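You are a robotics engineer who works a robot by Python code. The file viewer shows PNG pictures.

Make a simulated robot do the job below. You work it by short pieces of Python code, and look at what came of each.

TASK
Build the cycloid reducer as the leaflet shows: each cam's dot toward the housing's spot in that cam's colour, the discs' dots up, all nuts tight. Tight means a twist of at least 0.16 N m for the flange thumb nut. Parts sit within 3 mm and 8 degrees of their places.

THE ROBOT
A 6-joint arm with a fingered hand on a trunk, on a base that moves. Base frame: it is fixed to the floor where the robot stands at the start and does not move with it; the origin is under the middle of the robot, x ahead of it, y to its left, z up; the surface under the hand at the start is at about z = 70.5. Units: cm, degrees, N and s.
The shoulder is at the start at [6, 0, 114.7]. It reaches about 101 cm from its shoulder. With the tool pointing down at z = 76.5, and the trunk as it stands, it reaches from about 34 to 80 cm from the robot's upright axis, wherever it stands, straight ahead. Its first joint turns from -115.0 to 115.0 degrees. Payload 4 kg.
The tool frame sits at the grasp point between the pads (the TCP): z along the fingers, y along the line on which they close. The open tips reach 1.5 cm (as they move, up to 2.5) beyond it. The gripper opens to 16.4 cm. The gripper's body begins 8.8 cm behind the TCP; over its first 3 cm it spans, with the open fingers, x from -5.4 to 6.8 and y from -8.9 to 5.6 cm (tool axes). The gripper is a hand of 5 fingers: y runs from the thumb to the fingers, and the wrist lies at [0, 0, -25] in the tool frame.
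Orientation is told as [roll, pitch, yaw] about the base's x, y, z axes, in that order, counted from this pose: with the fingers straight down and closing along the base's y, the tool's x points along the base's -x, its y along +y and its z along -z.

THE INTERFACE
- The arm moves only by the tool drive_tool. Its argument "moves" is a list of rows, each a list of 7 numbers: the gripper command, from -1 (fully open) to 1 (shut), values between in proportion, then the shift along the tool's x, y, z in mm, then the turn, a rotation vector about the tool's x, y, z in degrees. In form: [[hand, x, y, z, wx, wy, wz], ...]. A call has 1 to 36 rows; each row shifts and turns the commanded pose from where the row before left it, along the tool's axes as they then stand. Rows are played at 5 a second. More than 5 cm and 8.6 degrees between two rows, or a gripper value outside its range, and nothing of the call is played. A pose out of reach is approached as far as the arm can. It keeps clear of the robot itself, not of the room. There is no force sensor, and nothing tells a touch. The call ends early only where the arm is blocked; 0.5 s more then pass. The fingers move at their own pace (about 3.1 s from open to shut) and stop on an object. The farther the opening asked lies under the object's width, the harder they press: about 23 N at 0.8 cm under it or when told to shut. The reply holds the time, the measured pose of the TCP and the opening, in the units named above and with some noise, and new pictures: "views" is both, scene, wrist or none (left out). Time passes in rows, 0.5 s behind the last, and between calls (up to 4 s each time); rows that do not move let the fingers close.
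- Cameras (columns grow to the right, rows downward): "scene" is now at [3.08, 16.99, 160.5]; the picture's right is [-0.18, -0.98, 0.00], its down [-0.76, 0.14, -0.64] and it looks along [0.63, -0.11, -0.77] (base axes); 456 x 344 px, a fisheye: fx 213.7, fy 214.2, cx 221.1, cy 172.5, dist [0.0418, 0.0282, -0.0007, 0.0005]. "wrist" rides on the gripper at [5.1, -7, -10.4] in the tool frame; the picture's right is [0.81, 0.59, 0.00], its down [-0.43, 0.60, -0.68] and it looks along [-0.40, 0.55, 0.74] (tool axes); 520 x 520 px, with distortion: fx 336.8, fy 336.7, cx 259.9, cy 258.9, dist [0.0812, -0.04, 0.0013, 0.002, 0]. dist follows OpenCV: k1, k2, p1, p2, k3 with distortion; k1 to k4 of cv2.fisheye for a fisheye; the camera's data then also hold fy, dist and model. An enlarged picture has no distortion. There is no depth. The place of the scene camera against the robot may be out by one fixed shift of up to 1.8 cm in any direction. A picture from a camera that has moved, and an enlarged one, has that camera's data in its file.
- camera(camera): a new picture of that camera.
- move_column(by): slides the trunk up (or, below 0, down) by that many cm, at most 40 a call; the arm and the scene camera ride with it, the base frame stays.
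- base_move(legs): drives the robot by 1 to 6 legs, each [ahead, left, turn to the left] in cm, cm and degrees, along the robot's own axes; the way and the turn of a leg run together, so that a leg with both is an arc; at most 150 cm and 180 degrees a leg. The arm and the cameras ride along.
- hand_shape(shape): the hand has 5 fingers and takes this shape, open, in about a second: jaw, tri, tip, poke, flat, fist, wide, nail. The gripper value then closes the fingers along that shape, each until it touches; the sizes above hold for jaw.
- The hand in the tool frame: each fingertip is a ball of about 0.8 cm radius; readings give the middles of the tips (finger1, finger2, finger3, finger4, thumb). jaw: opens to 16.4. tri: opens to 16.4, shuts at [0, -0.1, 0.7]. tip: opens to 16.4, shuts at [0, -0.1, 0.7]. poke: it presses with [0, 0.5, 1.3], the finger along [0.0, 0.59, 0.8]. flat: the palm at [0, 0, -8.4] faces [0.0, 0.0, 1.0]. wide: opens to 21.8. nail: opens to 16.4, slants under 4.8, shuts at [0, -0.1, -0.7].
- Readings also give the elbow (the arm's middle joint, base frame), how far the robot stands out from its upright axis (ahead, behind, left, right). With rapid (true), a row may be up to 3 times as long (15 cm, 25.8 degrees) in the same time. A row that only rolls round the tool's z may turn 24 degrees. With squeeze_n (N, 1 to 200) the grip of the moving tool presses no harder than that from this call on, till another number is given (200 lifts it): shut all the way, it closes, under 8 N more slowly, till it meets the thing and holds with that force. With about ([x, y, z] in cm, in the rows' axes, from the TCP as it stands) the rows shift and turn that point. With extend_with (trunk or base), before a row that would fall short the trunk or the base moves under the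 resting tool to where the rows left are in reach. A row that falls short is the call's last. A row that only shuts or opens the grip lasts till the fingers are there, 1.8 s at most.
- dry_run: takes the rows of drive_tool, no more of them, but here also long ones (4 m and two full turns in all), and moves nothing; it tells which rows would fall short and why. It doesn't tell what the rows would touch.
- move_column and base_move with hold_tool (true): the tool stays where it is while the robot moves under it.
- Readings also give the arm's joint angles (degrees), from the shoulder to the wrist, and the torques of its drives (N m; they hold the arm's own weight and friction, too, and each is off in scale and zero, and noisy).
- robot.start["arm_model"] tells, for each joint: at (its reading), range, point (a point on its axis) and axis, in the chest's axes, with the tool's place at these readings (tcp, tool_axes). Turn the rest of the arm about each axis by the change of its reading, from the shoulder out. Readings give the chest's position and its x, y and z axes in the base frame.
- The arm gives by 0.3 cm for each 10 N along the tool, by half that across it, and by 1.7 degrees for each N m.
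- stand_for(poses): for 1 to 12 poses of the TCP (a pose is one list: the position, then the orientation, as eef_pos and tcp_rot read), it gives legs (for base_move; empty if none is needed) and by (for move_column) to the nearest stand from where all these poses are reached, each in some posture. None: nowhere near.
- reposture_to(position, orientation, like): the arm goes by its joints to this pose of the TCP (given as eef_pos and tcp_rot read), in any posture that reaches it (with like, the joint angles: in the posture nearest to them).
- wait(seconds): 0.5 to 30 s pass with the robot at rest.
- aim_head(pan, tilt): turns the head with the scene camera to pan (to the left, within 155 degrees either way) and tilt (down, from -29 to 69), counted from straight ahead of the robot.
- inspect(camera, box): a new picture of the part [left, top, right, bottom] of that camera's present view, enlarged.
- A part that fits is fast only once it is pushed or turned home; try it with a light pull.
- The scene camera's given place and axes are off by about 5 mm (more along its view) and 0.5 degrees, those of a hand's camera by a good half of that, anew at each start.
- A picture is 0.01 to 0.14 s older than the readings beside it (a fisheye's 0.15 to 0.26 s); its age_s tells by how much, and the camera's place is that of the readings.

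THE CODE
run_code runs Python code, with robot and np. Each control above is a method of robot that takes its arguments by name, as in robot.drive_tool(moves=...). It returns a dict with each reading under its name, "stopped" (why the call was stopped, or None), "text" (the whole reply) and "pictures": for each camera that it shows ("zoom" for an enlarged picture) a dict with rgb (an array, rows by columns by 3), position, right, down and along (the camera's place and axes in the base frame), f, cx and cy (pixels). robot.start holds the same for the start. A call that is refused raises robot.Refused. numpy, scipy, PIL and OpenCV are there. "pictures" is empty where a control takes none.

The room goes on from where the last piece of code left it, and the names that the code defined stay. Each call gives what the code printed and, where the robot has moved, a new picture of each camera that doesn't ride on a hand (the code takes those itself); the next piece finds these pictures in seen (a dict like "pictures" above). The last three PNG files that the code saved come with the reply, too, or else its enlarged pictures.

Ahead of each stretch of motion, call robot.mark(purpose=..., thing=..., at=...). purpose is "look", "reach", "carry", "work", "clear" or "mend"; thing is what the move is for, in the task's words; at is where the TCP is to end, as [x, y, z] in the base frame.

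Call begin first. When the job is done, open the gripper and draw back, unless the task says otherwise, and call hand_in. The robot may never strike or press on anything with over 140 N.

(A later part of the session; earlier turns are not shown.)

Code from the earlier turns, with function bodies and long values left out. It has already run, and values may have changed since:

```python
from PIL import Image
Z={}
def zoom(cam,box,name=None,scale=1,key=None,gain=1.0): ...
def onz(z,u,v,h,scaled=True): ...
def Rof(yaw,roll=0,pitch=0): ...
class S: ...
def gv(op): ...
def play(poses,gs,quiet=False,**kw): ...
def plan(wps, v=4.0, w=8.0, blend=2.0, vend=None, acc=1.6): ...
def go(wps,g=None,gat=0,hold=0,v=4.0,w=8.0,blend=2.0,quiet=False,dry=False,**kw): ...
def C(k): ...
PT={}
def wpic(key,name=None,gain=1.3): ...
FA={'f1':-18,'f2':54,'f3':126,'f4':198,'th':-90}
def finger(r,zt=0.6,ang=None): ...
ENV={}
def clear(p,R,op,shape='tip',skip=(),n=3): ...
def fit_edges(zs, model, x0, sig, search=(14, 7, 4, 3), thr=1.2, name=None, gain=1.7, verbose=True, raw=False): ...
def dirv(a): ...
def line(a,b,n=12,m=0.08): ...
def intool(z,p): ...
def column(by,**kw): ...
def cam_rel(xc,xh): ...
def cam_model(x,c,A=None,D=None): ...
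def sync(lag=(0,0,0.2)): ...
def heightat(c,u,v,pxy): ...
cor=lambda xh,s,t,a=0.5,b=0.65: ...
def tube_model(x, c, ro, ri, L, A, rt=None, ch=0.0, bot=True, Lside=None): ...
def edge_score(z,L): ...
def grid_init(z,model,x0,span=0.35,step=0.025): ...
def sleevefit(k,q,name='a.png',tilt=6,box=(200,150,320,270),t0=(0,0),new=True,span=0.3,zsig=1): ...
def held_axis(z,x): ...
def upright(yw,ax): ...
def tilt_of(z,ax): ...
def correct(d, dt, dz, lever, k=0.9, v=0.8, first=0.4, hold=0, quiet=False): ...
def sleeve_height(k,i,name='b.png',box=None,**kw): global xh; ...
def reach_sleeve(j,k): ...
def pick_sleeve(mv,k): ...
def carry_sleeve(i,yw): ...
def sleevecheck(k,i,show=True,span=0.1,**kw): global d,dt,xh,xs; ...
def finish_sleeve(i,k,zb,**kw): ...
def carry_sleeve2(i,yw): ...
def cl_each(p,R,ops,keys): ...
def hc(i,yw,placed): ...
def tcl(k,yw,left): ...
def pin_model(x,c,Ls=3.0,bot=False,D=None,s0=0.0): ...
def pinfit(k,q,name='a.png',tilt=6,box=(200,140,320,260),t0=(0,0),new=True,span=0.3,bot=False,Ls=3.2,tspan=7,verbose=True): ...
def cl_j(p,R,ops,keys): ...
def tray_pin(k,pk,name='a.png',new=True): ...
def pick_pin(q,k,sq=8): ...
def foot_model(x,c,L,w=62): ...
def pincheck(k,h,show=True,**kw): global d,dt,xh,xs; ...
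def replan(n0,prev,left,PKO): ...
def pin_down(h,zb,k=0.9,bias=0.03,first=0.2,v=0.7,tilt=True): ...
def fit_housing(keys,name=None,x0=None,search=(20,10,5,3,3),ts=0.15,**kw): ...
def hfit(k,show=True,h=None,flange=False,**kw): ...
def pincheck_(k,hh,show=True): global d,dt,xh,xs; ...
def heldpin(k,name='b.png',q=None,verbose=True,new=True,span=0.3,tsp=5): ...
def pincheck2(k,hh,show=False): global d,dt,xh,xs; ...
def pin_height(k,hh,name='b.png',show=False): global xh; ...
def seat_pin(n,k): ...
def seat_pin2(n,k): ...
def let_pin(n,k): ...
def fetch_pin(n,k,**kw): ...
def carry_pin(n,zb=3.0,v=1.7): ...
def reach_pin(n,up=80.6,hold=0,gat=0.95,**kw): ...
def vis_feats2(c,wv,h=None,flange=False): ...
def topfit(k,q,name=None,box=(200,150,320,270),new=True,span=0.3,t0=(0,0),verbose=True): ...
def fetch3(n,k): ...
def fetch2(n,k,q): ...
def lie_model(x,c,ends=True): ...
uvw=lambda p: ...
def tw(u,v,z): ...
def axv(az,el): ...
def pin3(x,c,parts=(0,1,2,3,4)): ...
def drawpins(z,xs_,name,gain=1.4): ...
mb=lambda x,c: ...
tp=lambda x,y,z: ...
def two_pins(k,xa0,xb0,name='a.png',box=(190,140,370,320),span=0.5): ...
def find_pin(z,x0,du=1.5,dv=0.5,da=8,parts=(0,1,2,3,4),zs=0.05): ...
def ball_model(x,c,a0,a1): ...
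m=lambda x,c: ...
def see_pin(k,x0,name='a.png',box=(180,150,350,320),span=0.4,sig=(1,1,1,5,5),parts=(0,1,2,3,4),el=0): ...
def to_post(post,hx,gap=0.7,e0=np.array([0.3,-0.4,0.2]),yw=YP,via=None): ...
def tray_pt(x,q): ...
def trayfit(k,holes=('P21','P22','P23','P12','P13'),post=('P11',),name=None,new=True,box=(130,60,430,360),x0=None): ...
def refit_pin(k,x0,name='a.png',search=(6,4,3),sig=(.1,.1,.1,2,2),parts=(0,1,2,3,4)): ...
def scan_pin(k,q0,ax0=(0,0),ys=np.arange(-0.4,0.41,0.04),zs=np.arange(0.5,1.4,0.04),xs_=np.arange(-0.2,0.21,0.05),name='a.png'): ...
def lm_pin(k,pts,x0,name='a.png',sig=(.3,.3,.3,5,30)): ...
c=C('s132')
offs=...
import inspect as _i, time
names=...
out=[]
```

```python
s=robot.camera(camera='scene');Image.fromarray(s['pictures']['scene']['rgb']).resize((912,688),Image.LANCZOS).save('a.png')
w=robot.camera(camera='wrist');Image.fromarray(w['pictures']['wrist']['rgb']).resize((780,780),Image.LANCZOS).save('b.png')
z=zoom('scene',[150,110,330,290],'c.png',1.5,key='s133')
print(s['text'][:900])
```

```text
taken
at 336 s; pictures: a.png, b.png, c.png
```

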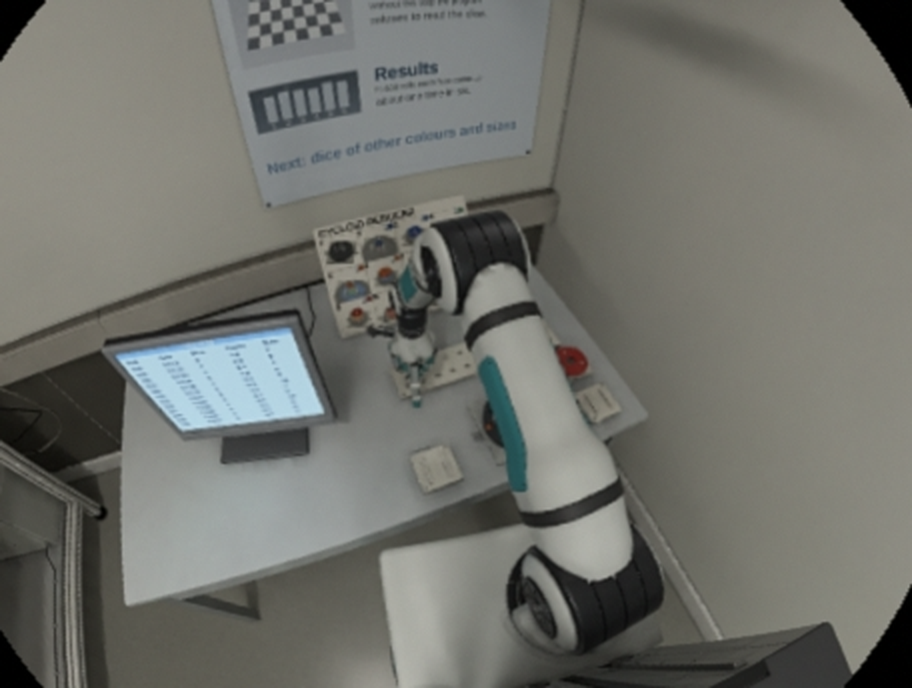

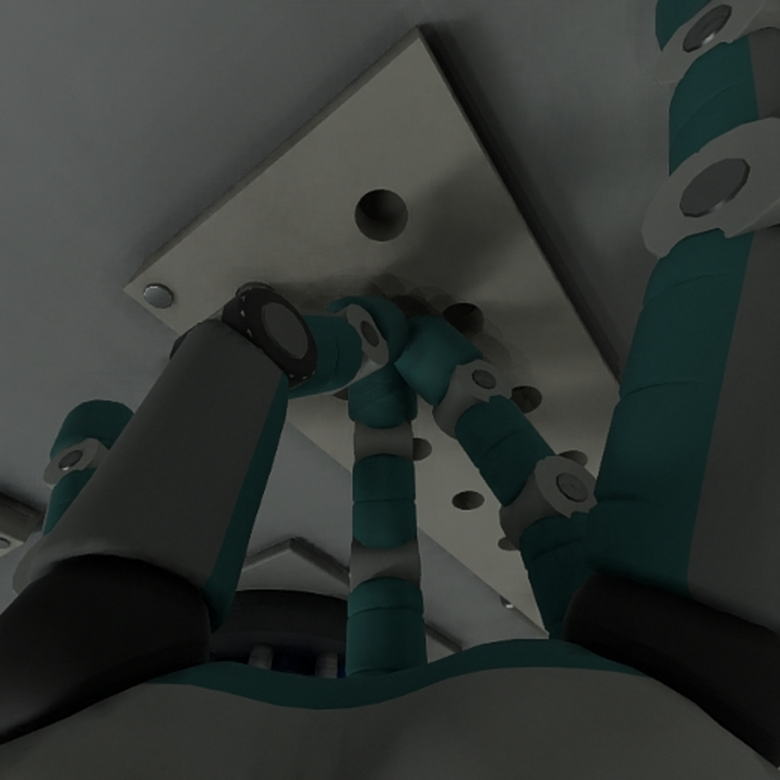

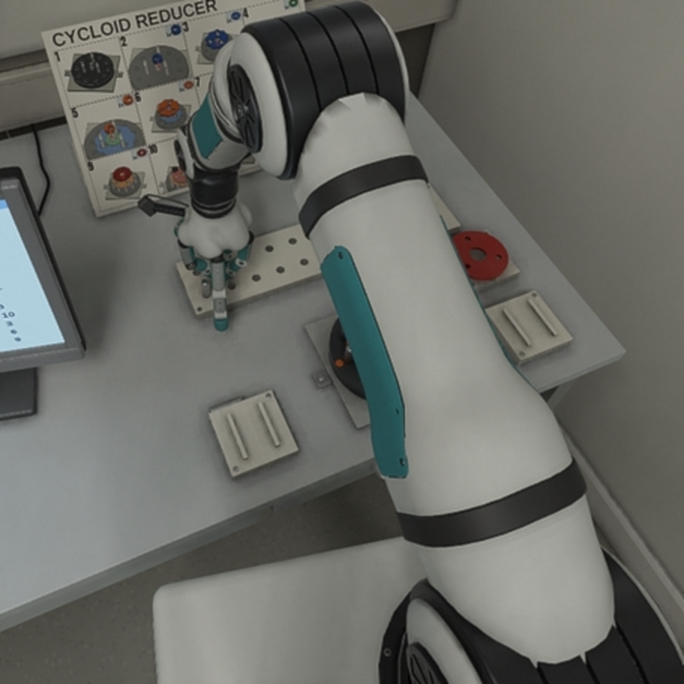

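```python
print(FA)
for r in (1.5,1.8,2.2,2.6): print(r,np.array(finger(r,0.68)).round(2).tolist())
am=robot.start['arm_model']; print(am)
print(S.last['fingertips'],S.last['opening'])
import os; print(os.cpu_count())
```

```text
{'f1': -18, 'f2': 54, 'f3': 126, 'f4': 198, 'th': -90}
1.5 [[1.5, 0.68], [2.96, -0.96], [4.84, -3.74], [4.2, -9.3]]
1.8 [[1.8, 0.68], [3.22, -1.0], [5.1, -3.77], [4.2, -9.3]]
2.2 [[2.2, 0.68], [3.55, -1.06], [5.42, -3.84], [4.2, -9.3]]
2.6 [[2.6, 0.68], [3.88, -1.11], [5.72, -3.91], [4.2, -9.3]]
{'at': [25.3, 14.38, 0.0, 114.81, 0.0, 50.81, -115.3], 'range': [[-112.0, 112.0], [-18.0, 155.0], [0.0, 0.0], [2.0, 147.0], [-164.0, 164.0], [-81.0, 81.0], [-172.0, 172.0]], 'point': [[5.89, -0.02, -9.96], [5.88, -0.02, 0.04], [8.24, -1.15, 10.29], [17.18, -5.38, 33.25], [28.47, -10.72, 28.11], [47.75, -19.82, 10.76], [47.76, -19.82, 3.76]], 'axis': [[0.0011, 0.0002, -1.0], [0.4273, 0.9041, 0.0006], [0.0, 0.0, 0.0], [0.4273, 0.9041, 0.0006], [0.7013, -0.3311, -0.6313], [0.4273, 0.9041, 0.0006], [0.0009, 0.0002, -1.0]], 'slides': [False, False, False, False, False, False, False], 'tcp': [47.77, -19.82, -14.24], 'tool_axes': [[-1.0, 0.0, -0.0009], [0.0, 1.0, 0.0002], [0.0009, 0.0002, -1.0]]}
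[[8.99, -2.9, 0.46], [0.64, 0.38, 0.65], [-0.57, 0.33, 0.69], [-8.96, -2.88, 0.51], [0.04, -0.61, 0.51]] 0.0
2
at 336 s; pictures: none, as the robot has not moved
```

```python
def simpick(P,T=3.2,dt_=2.5e-4,rec=False):
    # own rough model. x forward along the pin onto the stand, stand top z=0 for x>0, table z=-1.6
    n=len(P['beta']);m=0.00041;r=0.597;h=2.3;er=0.17
    Ia=0.5*m*r*r;It=m*(3*r*r+4*h*h)/12
    b=np.radians(P['beta']);ez=np.stack([np.sin(b),0*b,-np.cos(b)],1);ey=np.stack([-np.cos(b),0*b,-np.sin(b)],1);ex=np.cross(ey,ez)
    angs=np.radians([54,126,-90,-18,198])
    E=np.stack([np.cos(a)*ex+np.sin(a)*ey for a in angs],1)
    act=np.ones((n,5));act[:,3:]=P['jaw'][:,None]
    rf=np.ones((n,5))*P['r0'][:,None];rf[:,3:]+=(1-act[:,3:])*20
    low=(E[:,0]+E[:,1])/2*P['r0'][:,None]
    c0=np.stack([-P['back'],P['lat'],P['hz']-1.6],1)-low
    x=np.stack([h-P['ov'],0*b,r+0*b],1);ya=np.radians(P['yaw']);a=np.stack([np.cos(ya),np.sin(ya),0*b],1);v=np.zeros((n,3));w=np.zeros((n,3))
    Fm=np.stack([P['F']*np.where(P['jaw']>0,P['kj'],0.62)]*2+[P['F']]+[P['F']*P['kj']]*2,1)
    K=80.;Cn=0.12;nc=5+3;B=np.zeros((n,nc,3));mu=np.concatenate([np.ones((n,5))*P['mu'][:,None],np.ones((n,3))*P['mus'][:,None]],1)
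    out=[];cprev=c0.copy()
    for it in range(int(T/dt_)):
        t=it*dt_;s=np.clip((t-0.9)/1.8,0,1);c=c0+np.stack([P['dx']*s,0*b,P['lift']*s],1);vc=(c-cprev)/dt_;cprev=c
        tips=c[:,None]+E*rf[...,None];dl=-ez[:,None]*0.766+E*0.643
        # closest point of the distal capsule to the pin
        u=np.zeros((n,5))
        for k in range(2):
            q=tips+dl*u[...,None]-x[:,None];sa=(q*a[:,None]).sum(-1);rad=q-sa[...,None]*a[:,None];rn=np.linalg.norm(rad,axis=-1)+1e-9
            cp=np.clip(sa,-h+er,h-er)[...,None]*a[:,None]+rad*(np.minimum(rn,r-er)/rn)[...,None]
            if k==0:u=np.clip(((cp+x[:,None]-tips)*dl).sum(-1),0,2.2)
        dv=cp-q;dn=np.linalg.norm(dv,axis=-1)+1e-9;N=dv/dn[...,None];pen=(er+1.05-dn)*act;pc=cp-N*er
        dn_=np.array([0,0,-1.])-a*(-a[:,2:]);dn_/=np.linalg.norm(dn_,axis=1)[:,None]+1e-9
        pf=a*(h-er)+dn_*(r-er)+[0,0,-er];pr=-a*(h-er)+dn_*(r-er)+[0,0,-er]
        penf=np.where(x[:,0]+pf[:,0]>0,0,-1.6)-(x[:,2]+pf[:,2]);penr=np.where(x[:,0]+pr[:,0]>0,0,-1.6)-(x[:,2]+pr[:,2])
        a2=a*[1,0,1];se=np.clip(-(x*a2).sum(1)/((a2*a2).sum(1)+1e-9),-h,h);pe=a*se[:,None];de=(x+pe)*[1,0,1];dd=np.linalg.norm(de,axis=1)+1e-9;ne=de/dd[:,None]
        up=np.tile([0,0,1.],(n,1))
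        NN=np.concatenate([N,np.stack([up,up,ne],1)],1);PC=np.concatenate([pc,np.stack([pf,pr,pe-ne*r],1)],1);PE=np.concatenate([pen,np.stack([penf,penr,np.where(np.abs(se)<h,r-dd,-1)],1)],1)
        vr=v[:,None]+np.cross(w[:,None],PC);vr[:,:5]-=vc[:,None]+(E*vf[...,None] if it else 0)
        vn=(vr*NN).sum(-1);fn=np.where(PE>0,np.maximum(K*np.minimum(PE,0.4)-Cn*vn,0),0);vt=vr-vn[...,None]*NN
        B=B*(1-dt_*0.5)+vt*dt_;B-=(B*NN).sum(-1)[...,None]*NN;ft=-K*B-0.04*vt;mg=np.linalg.norm(ft,axis=-1)+1e-9;sc=np.minimum(1,mu*fn/mg);ft*=sc[...,None];B*=sc[...,None]
        F=fn[...,None]*NN+ft;Tq=np.cross(PC,F).sum(1)
        wn=(w[:,None]*NN).sum(-1);Tq-=(NN*(np.clip(wn*0.004,-P['tor'][:,None]*fn,P['tor'][:,None]*fn))[...,None]).sum(1)*0
        v+=dt_*(F.sum(1)/m+[0,0,-981]);ta=(Tq*a).sum(1)[:,None]*a;w+=dt_*(ta/(Ia*2)+(Tq-ta)/It);w*=1-dt_*3
        x+=v*dt_;a+=np.cross(w,a)*dt_;a/=np.linalg.norm(a,axis=1)[:,None]
        fr=-(F[:,:5]*E).sum(-1);vf=-np.clip(1-fr/Fm,-0.3,1)*2.0*act*(t>0.1);vf=np.where((rf<0.8)&(vf<0),0,vf);rf+=vf*dt_
        if rec and it%800==0:out.append((t,x[0].copy(),a[0].copy(),rf[0].copy(),fn[0].copy()))
    tilt=np.degrees(np.arccos(np.clip((a*ez).sum(1),-1,1)));top=((x-a*h-c)*ez).sum(1);off=np.linalg.norm(np.cross(x-c,a),axis=1)
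    return tilt,top,off,out
def scen(n,seed=0,**kw):
    g=np.random.default_rng(seed);u=lambda a,b:g.uniform(a,b,n)
    P=dict(beta=u(40,50),ov=u(1.7,2.1),back=u(1.3,1.7),hz=u(1.05,1.3),lat=u(-.2,.2),yaw=u(-4,4),r0=u(2.4,2.7),F=u(5,20),kj=u(0.35,1.0),jaw=(u(0,1)>.5)*1.,mu=u(.35,1.0),mus=u(.3,.8),lift=u(2.6,2.6),dx=u(0,0),tor=u(0,0))
    for k,vv in kw.items():P[k]=u(*vv) if isinstance(vv,tuple) else np.ones(n)*vv
    return P
t0=time.time();Pp=scen(120);tl,tp_,of,_=simpick(Pp);print(time.time()-t0)
ok=(of<0.7)&(tp_<-0.3)&(tp_>-3.5)
for j in (0,1):
    mk_=Pp['jaw']==j;print('jaw',j,'held',ok[mk_].mean().round(2),'tilt pct',np.percentile(tl[mk_&ok],[10,50,90]).round(1),'top',np.percentile(tp_[mk_&ok],[10,50,90]).round(2))
for i in np.where(~ok)[0][:14]:print({k:round(float(v[i]),2) for k,v in Pp.items() if k not in('lift','dx','tor')})
```

```text
28.76685929298401
jaw 0 held 0.65 tilt pct [ 5.5  7.7 10. ] top [-1.75 -1.23 -1.05]
jaw 1 held 0.63 tilt pct [ 7.1 12.6 25.2] top [-1.91 -1.59 -1.25]
{'beta': 40.41, 'ov': 2.09, 'back': 1.62, 'hz': 1.17, 'lat': 0.01, 'yaw': 1.41, 'r0': 2.48, 'F': 9.4, 'kj': 0.88, 'jaw': 0.0, 'mu': 0.8, 'mus': 0.34}
{'beta': 46.07, 'ov': 2.06, 'back': 1.56, 'hz': 1.19, 'lat': 0.02, 'yaw': -3.08, 'r0': 2.66, 'F': 18.61, 'kj': 0.46, 'jaw': 0.0, 'mu': 0.86, 'mus': 0.42}
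{'beta': 48.16, 'ov': 1.93, 'back': 1.45, 'hz': 1.16, 'lat': -0.06, 'yaw': -0.63, 'r0': 2.64, 'F': 5.06, 'kj': 0.76, 'jaw': 0.0, 'mu': 0.7, 'mus': 0.42}
{'beta': 48.57, 'ov': 2.02, 'back': 1.7, 'hz': 1.11, 'lat': 0.02, 'yaw': -3.05, 'r0': 2.62, 'F': 16.51, 'kj': 0.71, 'jaw': 0.0, 'mu': 0.78, 'mus': 0.61}
{'beta': 40.34, 'ov': 1.92, 'back': 1.61, 'hz': 1.24, 'lat': 0.04, 'yaw': -0.58, 'r0': 2.57, 'F': 9.9, 'kj': 0.85, 'jaw': 1.0, 'mu': 0.74, 'mus': 0.58}
{'beta': 41.76, 'ov': 1.87, 'back': 1.47, 'hz': 1.23, 'lat': -0.05, 'yaw': -0.98, 'r0': 2.53, 'F': 5.0, 'kj': 0.57, 'jaw': 0.0, 'mu': 0.67, 'mus': 0.67}
{'beta': 43.0, 'ov': 2.08, 'back': 1.58, 'hz': 1.18, 'lat': -0.03, 'yaw': -2.85, 'r0': 2.45, 'F': 14.43, 'kj': 0.8, 'jaw': 0.0, 'mu': 0.97, 'mus': 0.49}
{'beta': 46.71, 'ov': 2.04, 'back': 1.62, 'hz': 1.29, 'lat': 0.18, 'yaw': -2.91, 'r0': 2.59, 'F': 12.45, 'kj': 0.91, 'jaw': 0.0, 'mu': 0.77, 'mus': 0.49}
{'beta': 46.15, 'ov': 1.86, 'back': 1.44, 'hz': 1.26, 'lat': -0.2, 'yaw': 2.0, 'r0': 2.41, 'F': 18.29, 'kj': 0.54, 'jaw': 1.0, 'mu': 0.81, 'mus': 0.31}
{'beta': 43.84, 'ov': 2.06, 'back': 1.47, 'hz': 1.26, 'lat': -0.01, 'yaw': -2.69, 'r0': 2.7, 'F': 18.24, 'kj': 0.86, 'jaw': 0.0, 'mu': 0.8, 'mus': 0.37}
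{'beta': 49.81, 'ov': 2.03, 'back': 1.35, 'hz': 1.17, 'lat': 0.19, 'yaw': -1.15, 'r0': 2.44, 'F': 15.59, 'kj': 0.4, 'jaw': 1.0, 'mu': 0.89, 'mus': 0.47}
{'beta': 46.5, 'ov': 2.03, 'back': 1.3, 'hz': 1.22, 'lat': 0.18, 'yaw': 2.01, 'r0': 2.48, 'F': 17.02, 'kj': 0.87, 'jaw': 0.0, 'mu': 0.76, 'mus': 0.33}
{'beta': 47.21, 'ov': 1.96, 'back': 1.58, 'hz': 1.28, 'lat': 0.06, 'yaw': -2.52, 'r0': 2.65, 'F': 5.37, 'kj': 0.36, 'jaw': 1.0, 'mu': 0.72, 'mus': 0.52}
{'beta': 45.25, 'ov': 1.81, 'back': 1.63, 'hz': 1.26, 'lat': -0.1, 'yaw': -2.06, 'r0': 2.44, 'F': 14.87, 'kj': 0.72, 'jaw': 0.0, 'mu': 0.98, 'mus': 0.56}
at 336 s; pictures: none, as the robot has not moved
```

```python
for i in np.where(~ok)[0][:14]:print(i,Pp['jaw'][i],Pp['mu'][i].round(2),tl[i].round(1),tp_[i].round(2),of[i].round(2))
print('mu<0.6',ok[Pp['mu']<0.6].mean())
i=np.where(~ok)[0][1];P1={k:v[i:i+1] for k,v in Pp.items()}
_,_,_,o=simpick(P1,rec=True)
for t,x_,a_,rf_,fn_ in o:print(round(t,1),x_.round(2),np.degrees(np.arcsin(-a_[2])).round(1),a_[1].round(2),rf_[:3].round(2),fn_.round(1))
```

```text
2 0.0 0.8 13.3 -1.17 0.79
6 0.0 0.86 13.7 -1.16 0.75
10 0.0 0.7 8.1 -0.95 0.87
12 0.0 0.78 12.0 -1.04 0.7
13 1.0 0.74 16.7 -1.03 0.84
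15 0.0 0.67 0.8 -0.96 0.83
18 0.0 0.97 15.4 -1.2 0.74
22 0.0 0.77 1.1 -0.88 0.82
24 1.0 0.81 17.3 -1.04 0.81
25 0.0 0.8 11.8 -1.22 0.78
27 1.0 0.89 17.3 -1.36 0.82
29 0.0 0.76 12.6 -1.32 0.74
33 1.0 0.72 9.0 -0.94 1.17
34 0.0 0.98 16.2 -0.81 0.77
mu<0.6 0.9433962264150944
0.0 [0.24 0.   0.6 ] -0.0 -0.05 [2.66 2.66 2.66] [0. 0. 0. 0. 0. 0. 0. 0.]
0.2 [ 0.25 -0.01  0.59] -0.0 -0.05 [2.46 2.46 2.46] [0.  0.1 0.  0.  0.  0.1 0.  0.2]
0.4 [ 0.39 -0.03  0.68] 2.2 -0.03 [2.16 2.17 2.06] [9.  9.  0.  0.  0.  0.2 0.  0. ]
0.6 [0.47 0.   0.72] 3.4 -0.02 [2.03 2.06 1.66] [12.9 12.8  0.   0.   0.   0.2  0.   0. ]
0.8 [0.42 0.01 0.68] 3.4 -0.02 [2.04 2.08 1.43] [14.6 14.2 10.2  0.   0.   3.6  0.   0. ]
1.0 [0.4  0.01 0.76] 5.3 -0.02 [2.07 2.11 1.33] [13.2 12.7  9.8  0.   0.   2.9  0.   0. ]
1.2 [0.41 0.01 0.93] 9.8 -0.02 [2.07 2.11 1.18] [12.8 12.3  8.8  0.   0.   2.   0.   0. ]
1.4 [0.4  0.01 1.09] 14.4 -0.02 [2.07 2.11 1.04] [12.7 12.3  9.3  0.   0.   1.4  0.   0. ]
1.6 [0.38 0.01 1.26] 19.0 -0.02 [2.08 2.12 0.9 ] [12.5 12.1 10.1  0.   0.   0.9  0.   0. ]
1.8 [0.35 0.01 1.42] 23.9 -0.02 [2.09 2.13 0.8 ] [12.2 11.8 10.5  0.   0.   0.3  0.   0. ]
2.0 [0.36 0.01 1.65] 27.1 -0.02 [2.08 2.11 0.8 ] [12.1 11.8  8.9  0.   0.   0.   0.   0. ]
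2.2 [0.36 0.01 1.93] 27.7 -0.02 [2.07 2.1  0.8 ] [12.4 12.1  9.2  0.   0.   0.   0.   0. ]
2.4 [0.36 0.01 2.22] 28.2 -0.02 [2.07 2.09 0.8 ] [12.5 12.2  9.3  0.   0.   0.   0.   0. ]
2.6 [0.36 0.01 2.5 ] 28.7 -0.02 [2.06 2.09 0.8 ] [12.5 12.2  9.3  0.   0.   0.   0.   0. ]
2.8 [0.35 0.01 2.64] 29.2 -0.02 [2.06 2.08 0.8 ] [12.5 12.3  9.4  0.   0.   0.   0.   0. ]
3.0 [0.35 0.01 2.63] 29.7 -0.02 [2.05 2.08 0.8 ] [12.6 12.3  9.5  0.   0.   0.   0.   0. ]
at 336 s; pictures: none, as the robot has not moved
```

```python
e0=np.array([0.25,-0.35,0.2]);Rn=Rof(-77.8);tg=tw(-16.6,22.85,74.4)-e0
robot.mark(purpose='mend',thing='ring pin',at=list(tw(-16.6,22.85,73.4)))
a=S.p.copy();m=a+(tg-a)*0.55;m[2]=78.0
W=[(np.r_[a[:2],78.0],None,1.5),(m,Rof(-115),3),(tg+[0,0,1.5],Rn,3),(tg,None,1.2)]
poses,ss=plan(W,4,8,1.0)
print(min(clear(p+e0,R,3.4,'tip',n=1)[0] for p,R in poses[4:]))
r=go(W,g=gv(3.4),gat=1.0,blend=1.0,squeeze_n=200)
print(r['fingertips'])
wpic('w133','a.png',1.6);z=zoom('wrist',[130,110,390,370],'b.png',1.8,key='w133z',gain=1.6)
```

```text
(1.0, 'bstand', 'th')
t 339.7 pos [55.25, 0.05, 74.59] rot [0.0, 0.0, -77.7] open 3.21 err [ 0.19 -0.35  0.39] [0.  0.  0.1] stopped None
   j [-17.7, 44.2, 0.0, 118.7, 0.3, 17.0, 5.7] tq [-1.08, -19.4, 0.39, -4.62, 0.12, 0.01, -0.09]
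[[11.17, -3.64, -1.05], [1.32, 2.06, 0.66], [-1.39, 2.04, 0.8], [-11.34, -3.74, -0.98], [0.04, -2.51, 0.68]]
at 340 s; pictures: scene, a.png, b.png
```

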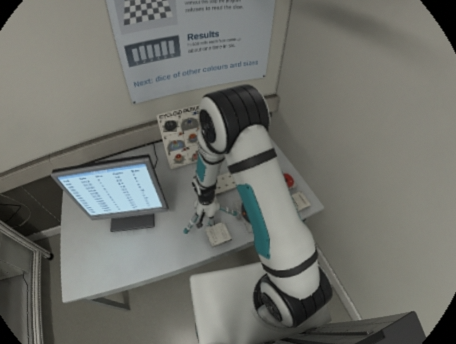

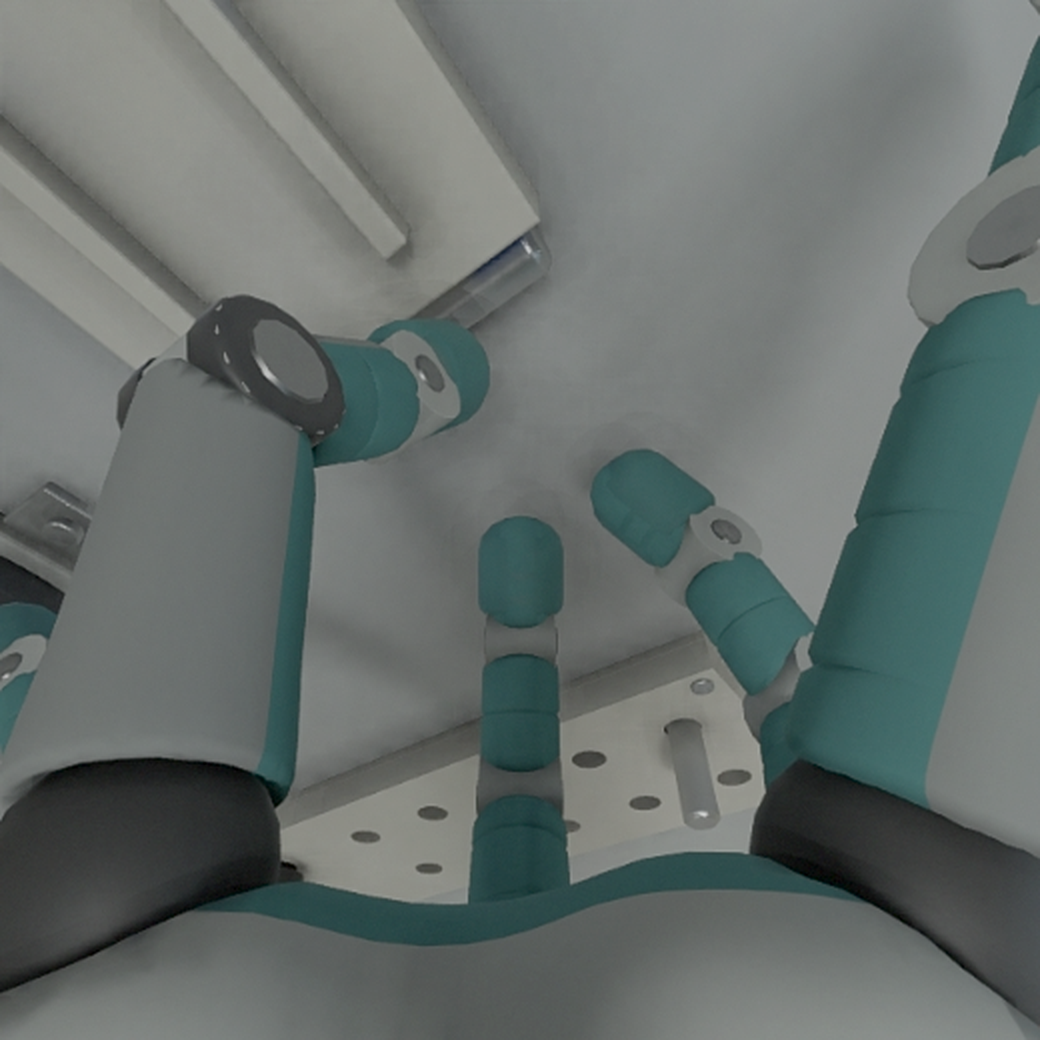

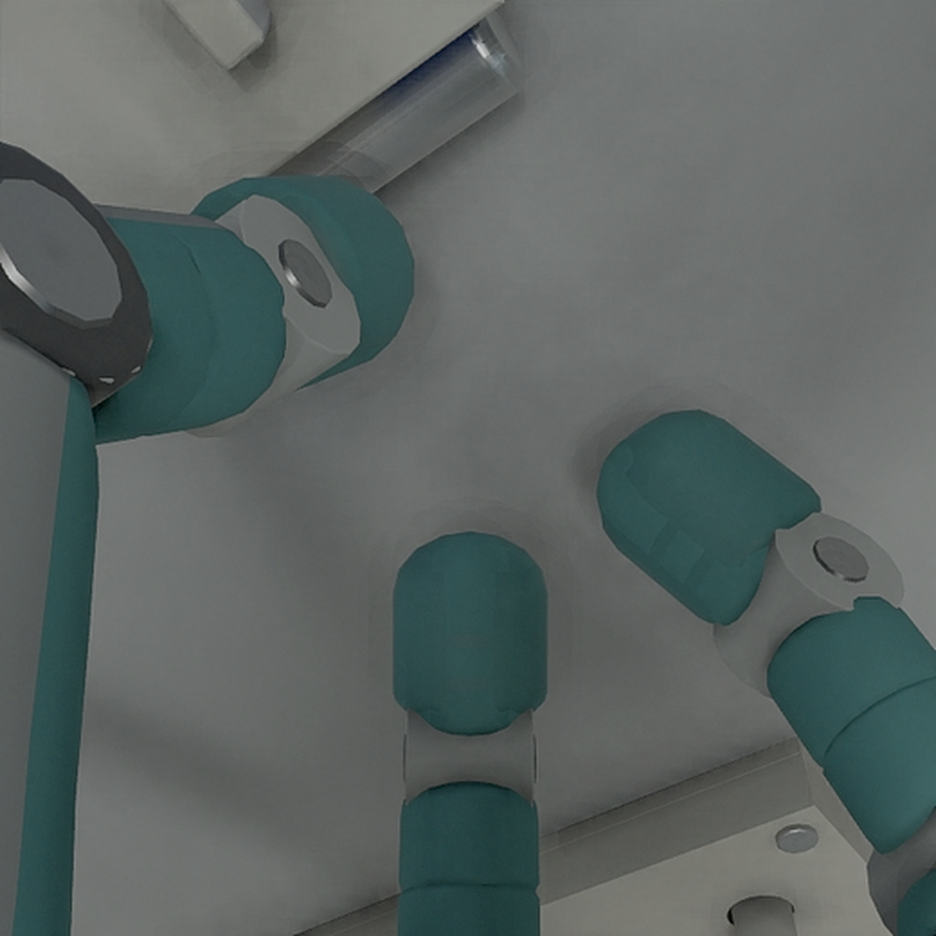

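```python
c=C('w133')
for nm,(u,v,h) in dict(corner=(540,220,72.0),edge2=(415,318,72.0),side=(398,0,72.0),railA=(388,259,72.5),railB=(406,241,72.5),railBfoot=(409,233,72.0),rail_l=(165,0,72.5),rail_r=(215,0,72.5),rail2a=(0,165,72.5),rail2b=(0,118,72.5),rail2c=(195,320,72.5),side2=(0,243,72.0),side2b=(143,366,72.0)).items():
    p=onz(c,u,v,h);print(nm,uvw(p),intool(Z['w133'],p).round(2))
z=zoom('wrist',[180,70,300,190],'a.png',1.8,key='w133y',gain=1.5)
xa=find_pin(Z['w133y'],np.r_[tw(-19.35,22.85,70.97),102.2,0],du=0.4,dv=0.6,da=2,parts=(0,1,3,2))
drawpins(Z['w133y'],[xa],'b.png')
```

```text
corner [-19.86  25.69] [ 2.9  -3.3   2.66]
edge2 [-19.79  22.5 ] [-0.28 -3.23  2.66]
side [-23.74  25.74] [ 2.96 -7.18  2.67]
railA [-21.1   23.09] [ 0.3  -4.54  2.17]
railB [-21.14  23.58] [ 0.8  -4.58  2.17]
railBfoot [-21.12  23.55] [ 0.77 -4.56  2.67]
rail_l [-25.71  23.06] [ 0.28 -9.15  2.17]
rail_r [-25.29  23.65] [ 0.87 -8.73  2.17]
rail2a [-25.98  18.88] [-3.9  -9.43  2.18]
rail2b [-26.34  19.58] [-3.2  -9.79  2.18]
rail2c [-22.41  19.15] [-3.63 -5.86  2.18]
side2 [-25.39  17.16] [-5.62 -8.84  2.68]
side2b [-22.34  16.99] [-5.79 -5.79  2.68]
fit [ 52.971  -0.016  70.938 102.022  -0.004] n 65 of 120 inl 56 med 0.13
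   uv [-18.9   23.28] in tool [ 0.491 -2.344  3.724]
at 340 s; pictures: a.png, b.png
```

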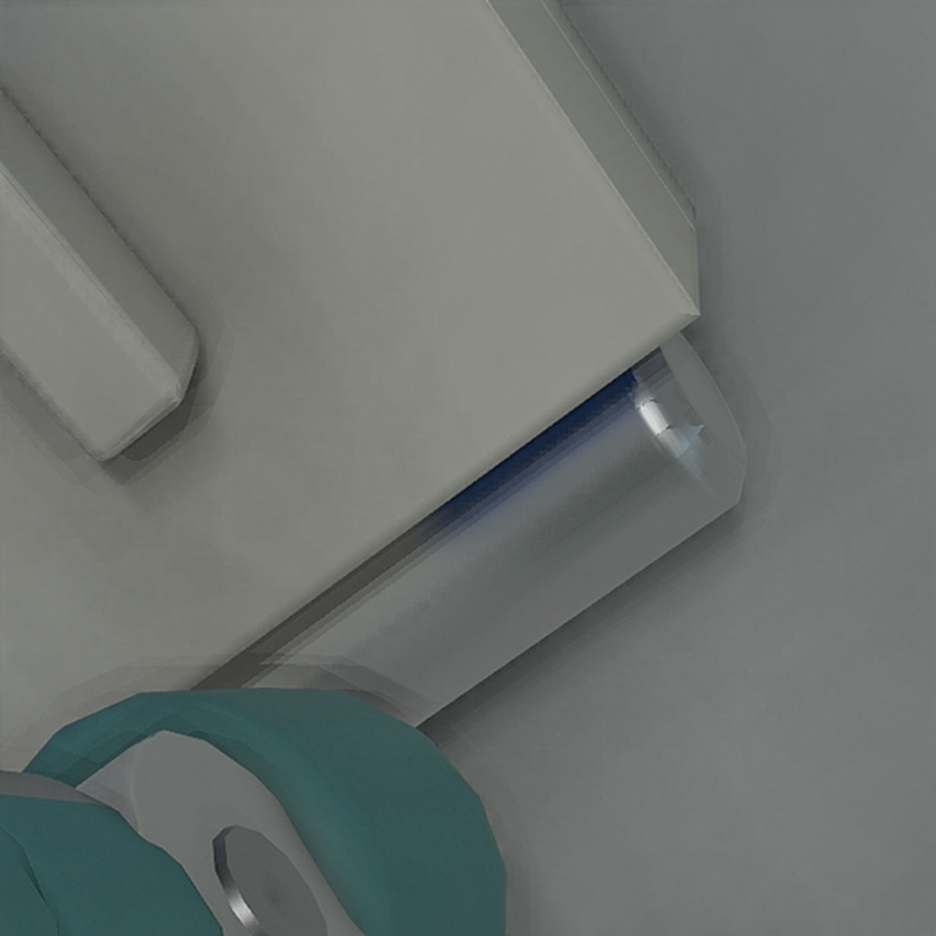

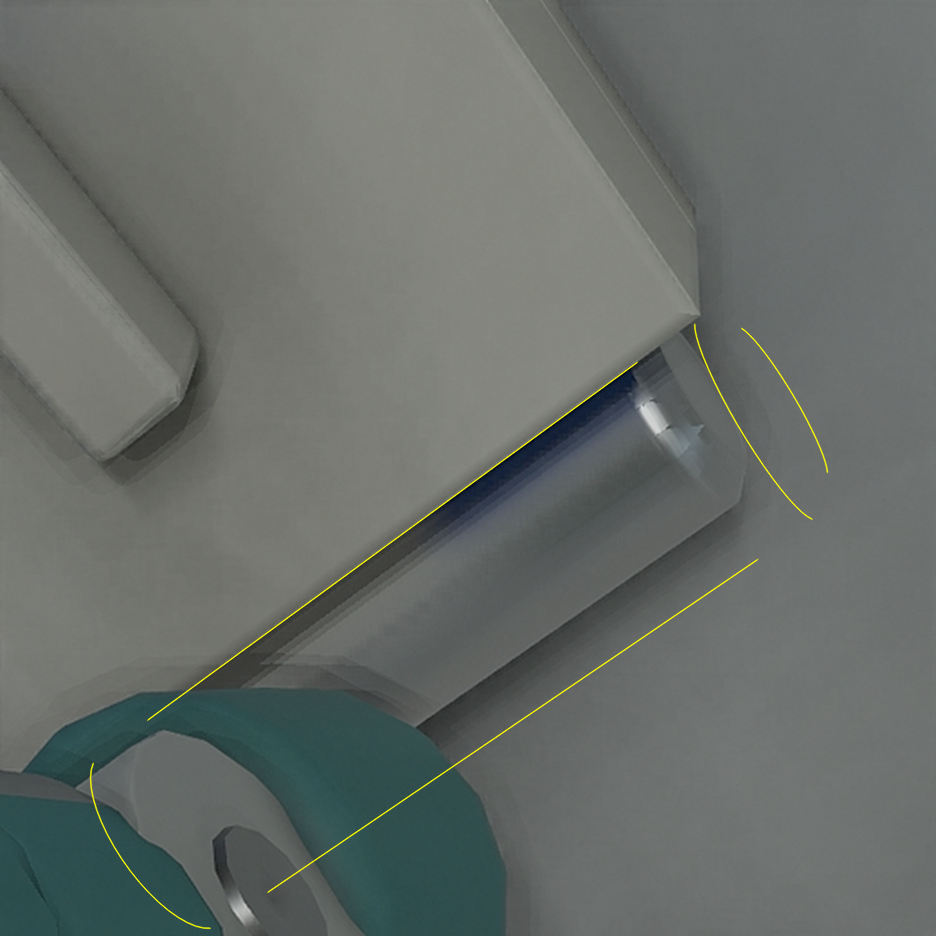

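```python
c=C('w133y')
top=onz(c,698,316,71.95)
for h in (70.3,70.4,70.5): print(h,uvw(top),uvw(onz(c,695,208,h)))
print('edge',uvw(onz(c,192,688,71.95)))
xa=refit_pin('w133y',np.r_[tw(-19.2,22.85,70.97),102.2,0],name='b.png',search=(25,10,4,3),sig=(.3,.3,.03,1,.1),parts=(0,3,4));print(uvw(xa[:3]))
xa=refit_pin('w133y',np.r_[tw(-19.2,22.85,70.97),102.2,0],name='c.png',search=(25,10,4,3),sig=(.3,.3,.03,1,.1),parts=(1,4));print(uvw(xa[:3]))
```

```text
70.3 [-19.82  25.66] [-19.8   25.66]
70.4 [-19.82  25.66] [-19.83  25.68]
70.5 [-19.82  25.66] [-19.85  25.69]
edge [-19.82  22.37]
fit [ 52.781  -0.709  70.97  102.098   0.   ] n 31 of 80 inl 27 med 0.13
   in tool [-0.147 -2.677  3.694] axis [ 1.     0.003 -0.002]
[-19.24  22.64]
fit [ 53.107  -0.7    70.972 102.012   0.   ] n 40 of 60 inl 34 med 0.07
   in tool [-0.207 -2.356  3.692] axis [ 1.     0.004 -0.002]
[-18.91  22.58]
at 340 s; pictures: b.png, c.png
```

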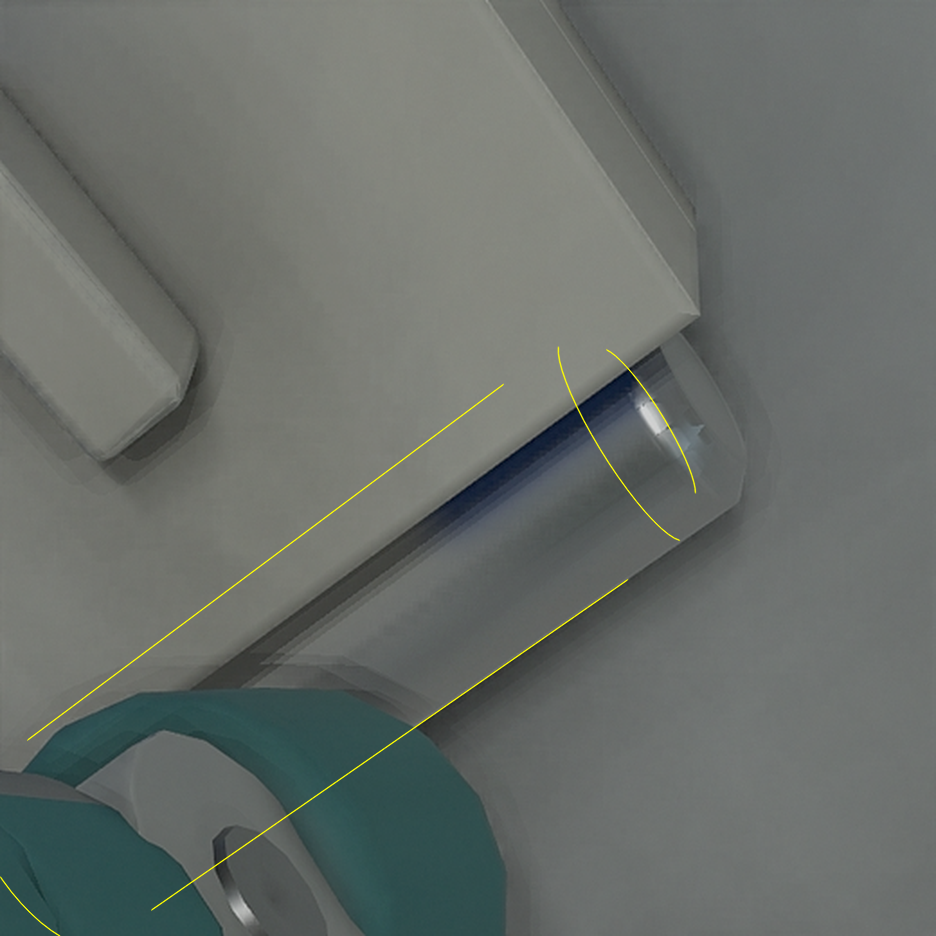

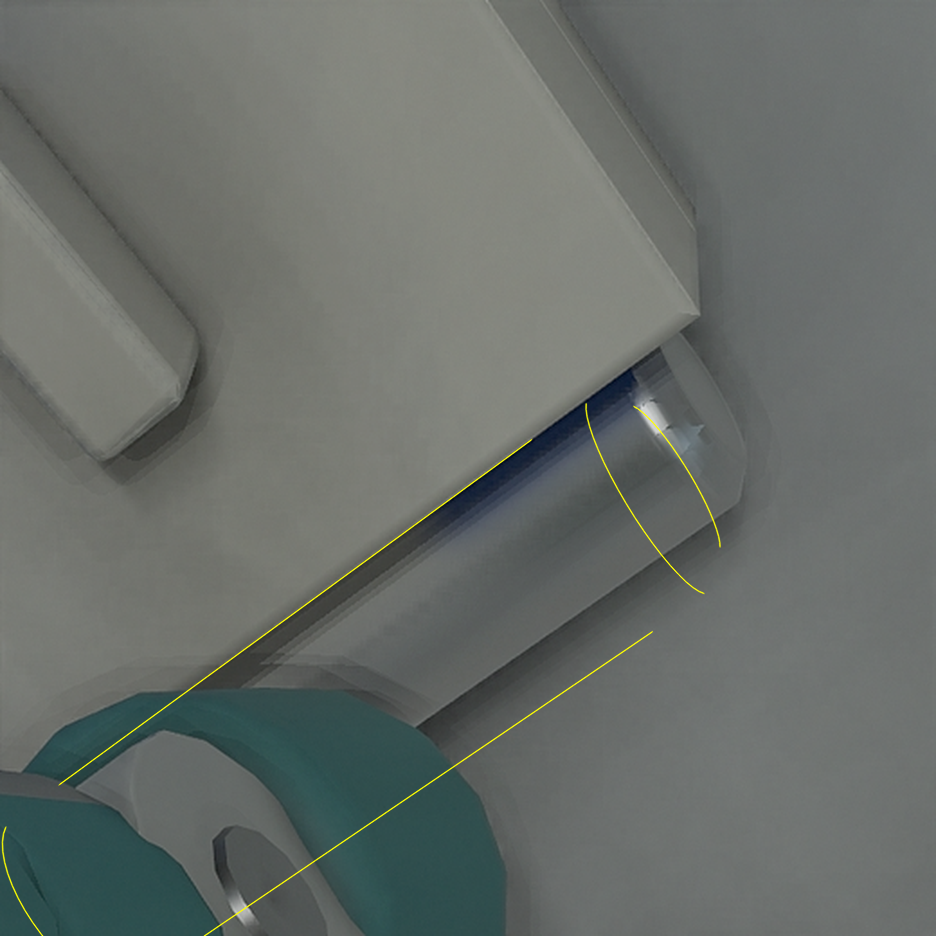

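```python
PT0,RT=S.p.copy(),S.R.copy()
r=go([(tp(0.2,0.1,0.7),None,0.8),(tp(0.2,0.1,1.5),None,0.5)],blend=0.2)
print(r['fingertips'])
z=zoom('wrist',[170,80,330,240],'a.png',1.8,key='w134',gain=1.5)
def stand_model(x,c):
    # x: corner u,v, top z, heading
    o=tw(x[0],x[1],x[2]);a=dirv(x[3]);b=dirv(x[3]+90);P=lambda u,v,h:o+u*a+v*b+[0,0,h]
    return [line(P(0,-0.1,-0.05),P(0,-4.0,-0.05),30),line(P(-0.1,0,-0.05),P(-3.5,0,-0.05),30),line(P(0,0,-0.1),P(0,0,-1.5),10),line(P(-0.1,0,-1.6),P(-3,0,-1.6),20)]
xst=fit_edges(z,stand_model,[-19.82,25.66,72.0,12.2],[.3,.3,.05,1],search=(15,8,4,3),thr=0.6,name='b.png')
print(intool(z,tw(*xst[:3])),intool(z,tw(-19.24,23.03,70.97)))
```

```text
t 340.8 pos [55.56, 0.25, 72.92] rot [0.0, 0.1, -77.7] open 3.28 err [ 0.44 -0.37  0.22] [0.1 0.  0.1] stopped None
   j [-17.9, 46.9, 0.0, 117.2, 0.4, 15.8, 5.8] tq [-1.0, -18.63, 0.26, -3.59, 0.03, 0.18, -0.11]
[[10.99, -3.62, -0.87], [1.32, 2.06, 0.66], [-1.39, 2.04, 0.8], [-11.34, -3.74, -0.98], [0.04, -2.37, 0.63]]
fit [-19.861  25.572  71.999  12.153] n 47 of 90 inl 44 med 0.18
[ 2.709 -3.508  1.024] [ 0.17  -2.887  2.061]
at 341 s; pictures: scene, a.png, b.png
```

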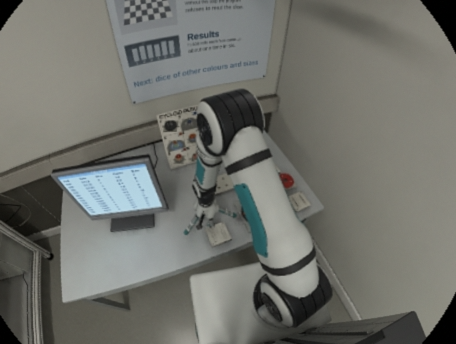

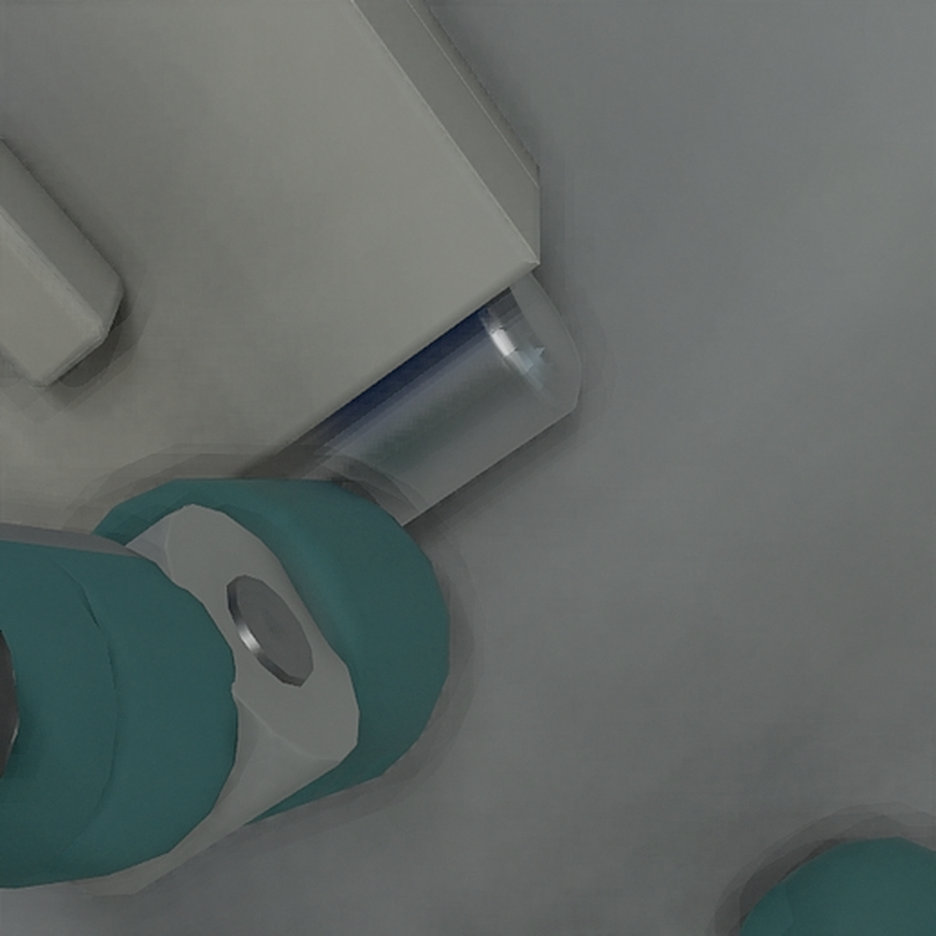

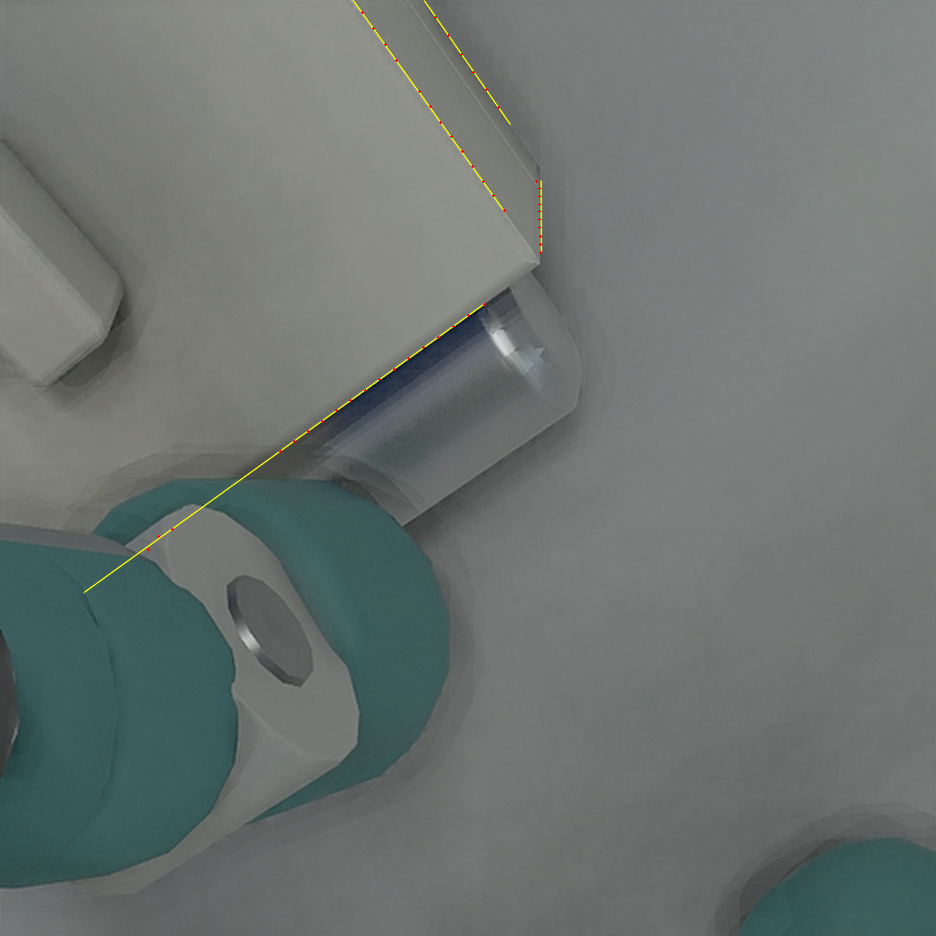

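```python
PT0,RT=S.p.copy(),S.R.copy()
pts=[(0.1,-0.25,-0.12),(0.1,-0.5,-0.15),(0.1,-0.5,-0.08),(0.1,-0.2,-0.06),(0.1,0.2,-0.02),(0.1,0.6,0.07),(0.1,0.95,0.17),(0.1,1.05,0.17),(0.1,1.05,-0.2),(0.1,0.9,-0.6)]
r=play([(tp(*q),RT) for q in pts],[S.g]*len(pts));print(r['fingertips'])
z=zoom('wrist',[170,80,330,240],'a.png',1.8,key='w135',gain=1.5)
xst=fit_edges(z,stand_model,xst,[.3,.3,.05,1],search=(15,8,4,3),thr=0.6)
```

```text
t 343.3 pos [56.08, 0.49, 73.65] rot [0.1, 0.0, -77.7] open 3.33 err [ 0.1  -0.42  0.35] [ 0.  -0.1  0.1] stopped None
   j [-18.1, 46.3, 0.0, 116.3, 0.3, 17.2, 6.0] tq [-1.76, -19.24, 0.0, -5.36, -0.02, 0.08, -0.04]
[[11.09, -3.6, -0.85], [1.32, 2.06, 0.66], [-1.39, 2.04, 0.8], [-11.34, -3.74, -0.98], [-0.03, -2.69, 0.7]]
fit [-19.822  25.693  71.997  12.042] n 46 of 90 inl 44 med 0.2
at 343 s; pictures: scene, a.png
```

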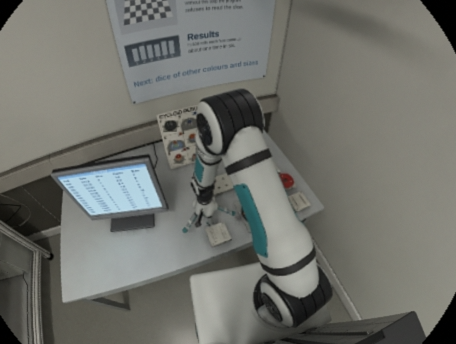

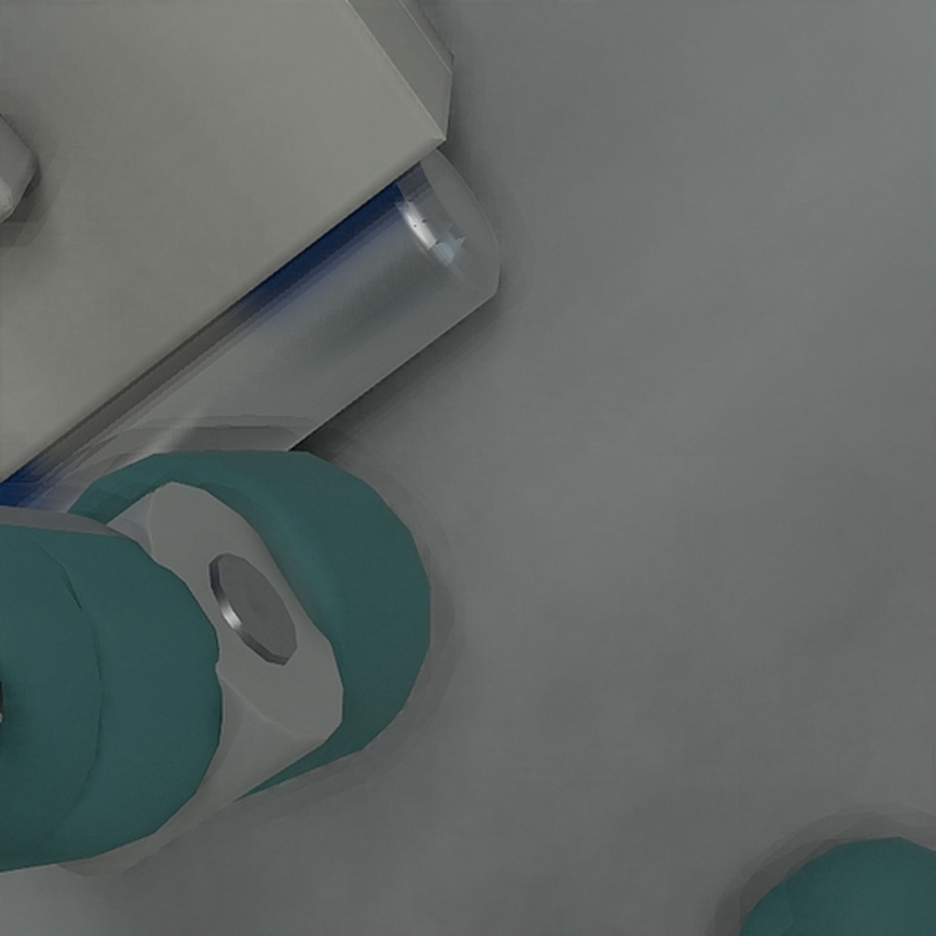

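```python
xa=refit_pin('w135',np.r_[tw(-19.1,23.1,70.97),102.2,0],name='b.png',search=(25,10,4,3),sig=(.3,.3,.03,3,.1),parts=(0,4));print(uvw(xa[:3]))
for l in S.log[-60:-3]:
    if 280<l[0]<308:print(l[0],uvw(l[1]),l[1][2].round(2),l[3].round(2),l[6][1])
```

```text
fit [ 52.745  -0.345  70.971 103.195   0.002] n 36 of 60 inl 34 med 0.07
   in tool [-0.153 -3.582  2.728] axis [ 1.    -0.018 -0.002]
[-19.19  23.  ]
286.4 [-24.13  -4.8 ] 80.67 [ 0.2  -0.18 -0.07] -17.81
287.7 [-24.19  -4.57] 78.09 [ 0.13 -0.23  0.2 ] -18.38
288.8 [-24.13  -4.54] 77.06 [ 0.3  -0.36  0.15] -18.62
290.3 [-24.13  -4.54] 77.08 [ 0.3  -0.37  0.15] -18.5
291.3 [-24.13  -4.54] 80.8 [ 0.29 -0.29  0.15] -17.65
295.9 [-8.48 -5.49] 74.1 [ 0.2  -0.49  0.07] -24.15
297.8 [-9.07 -5.26] 71.6 [ 0.72 -0.57  1.34] -8.27
298.9 [-8.56 -5.33] 73.35 [ 0.03 -0.42  0.19] -22.3
300.0 [-7.89 -5.19] 73.4 [ 0.09 -0.48  0.2 ] -24.01
301.9 [-10.6   -5.19] 73.02 [-0.02 -0.33  0.14] -23.62
303.8 [-10.45  -5.2 ] 73.02 [ 0.26 -0.32  0.19] -22.09
305.0 [-8.96 -5.3 ] 73.42 [ 0.19 -0.42  0.25] -23.14
306.4 [-9.23 -5.18] 71.87 [ 0.15 -0.27  0.25] -23.04
307.0 [-9.19 -5.24] 71.7 [ 0.17 -0.22  0.31] -21.52
at 343 s; pictures: b.png
```

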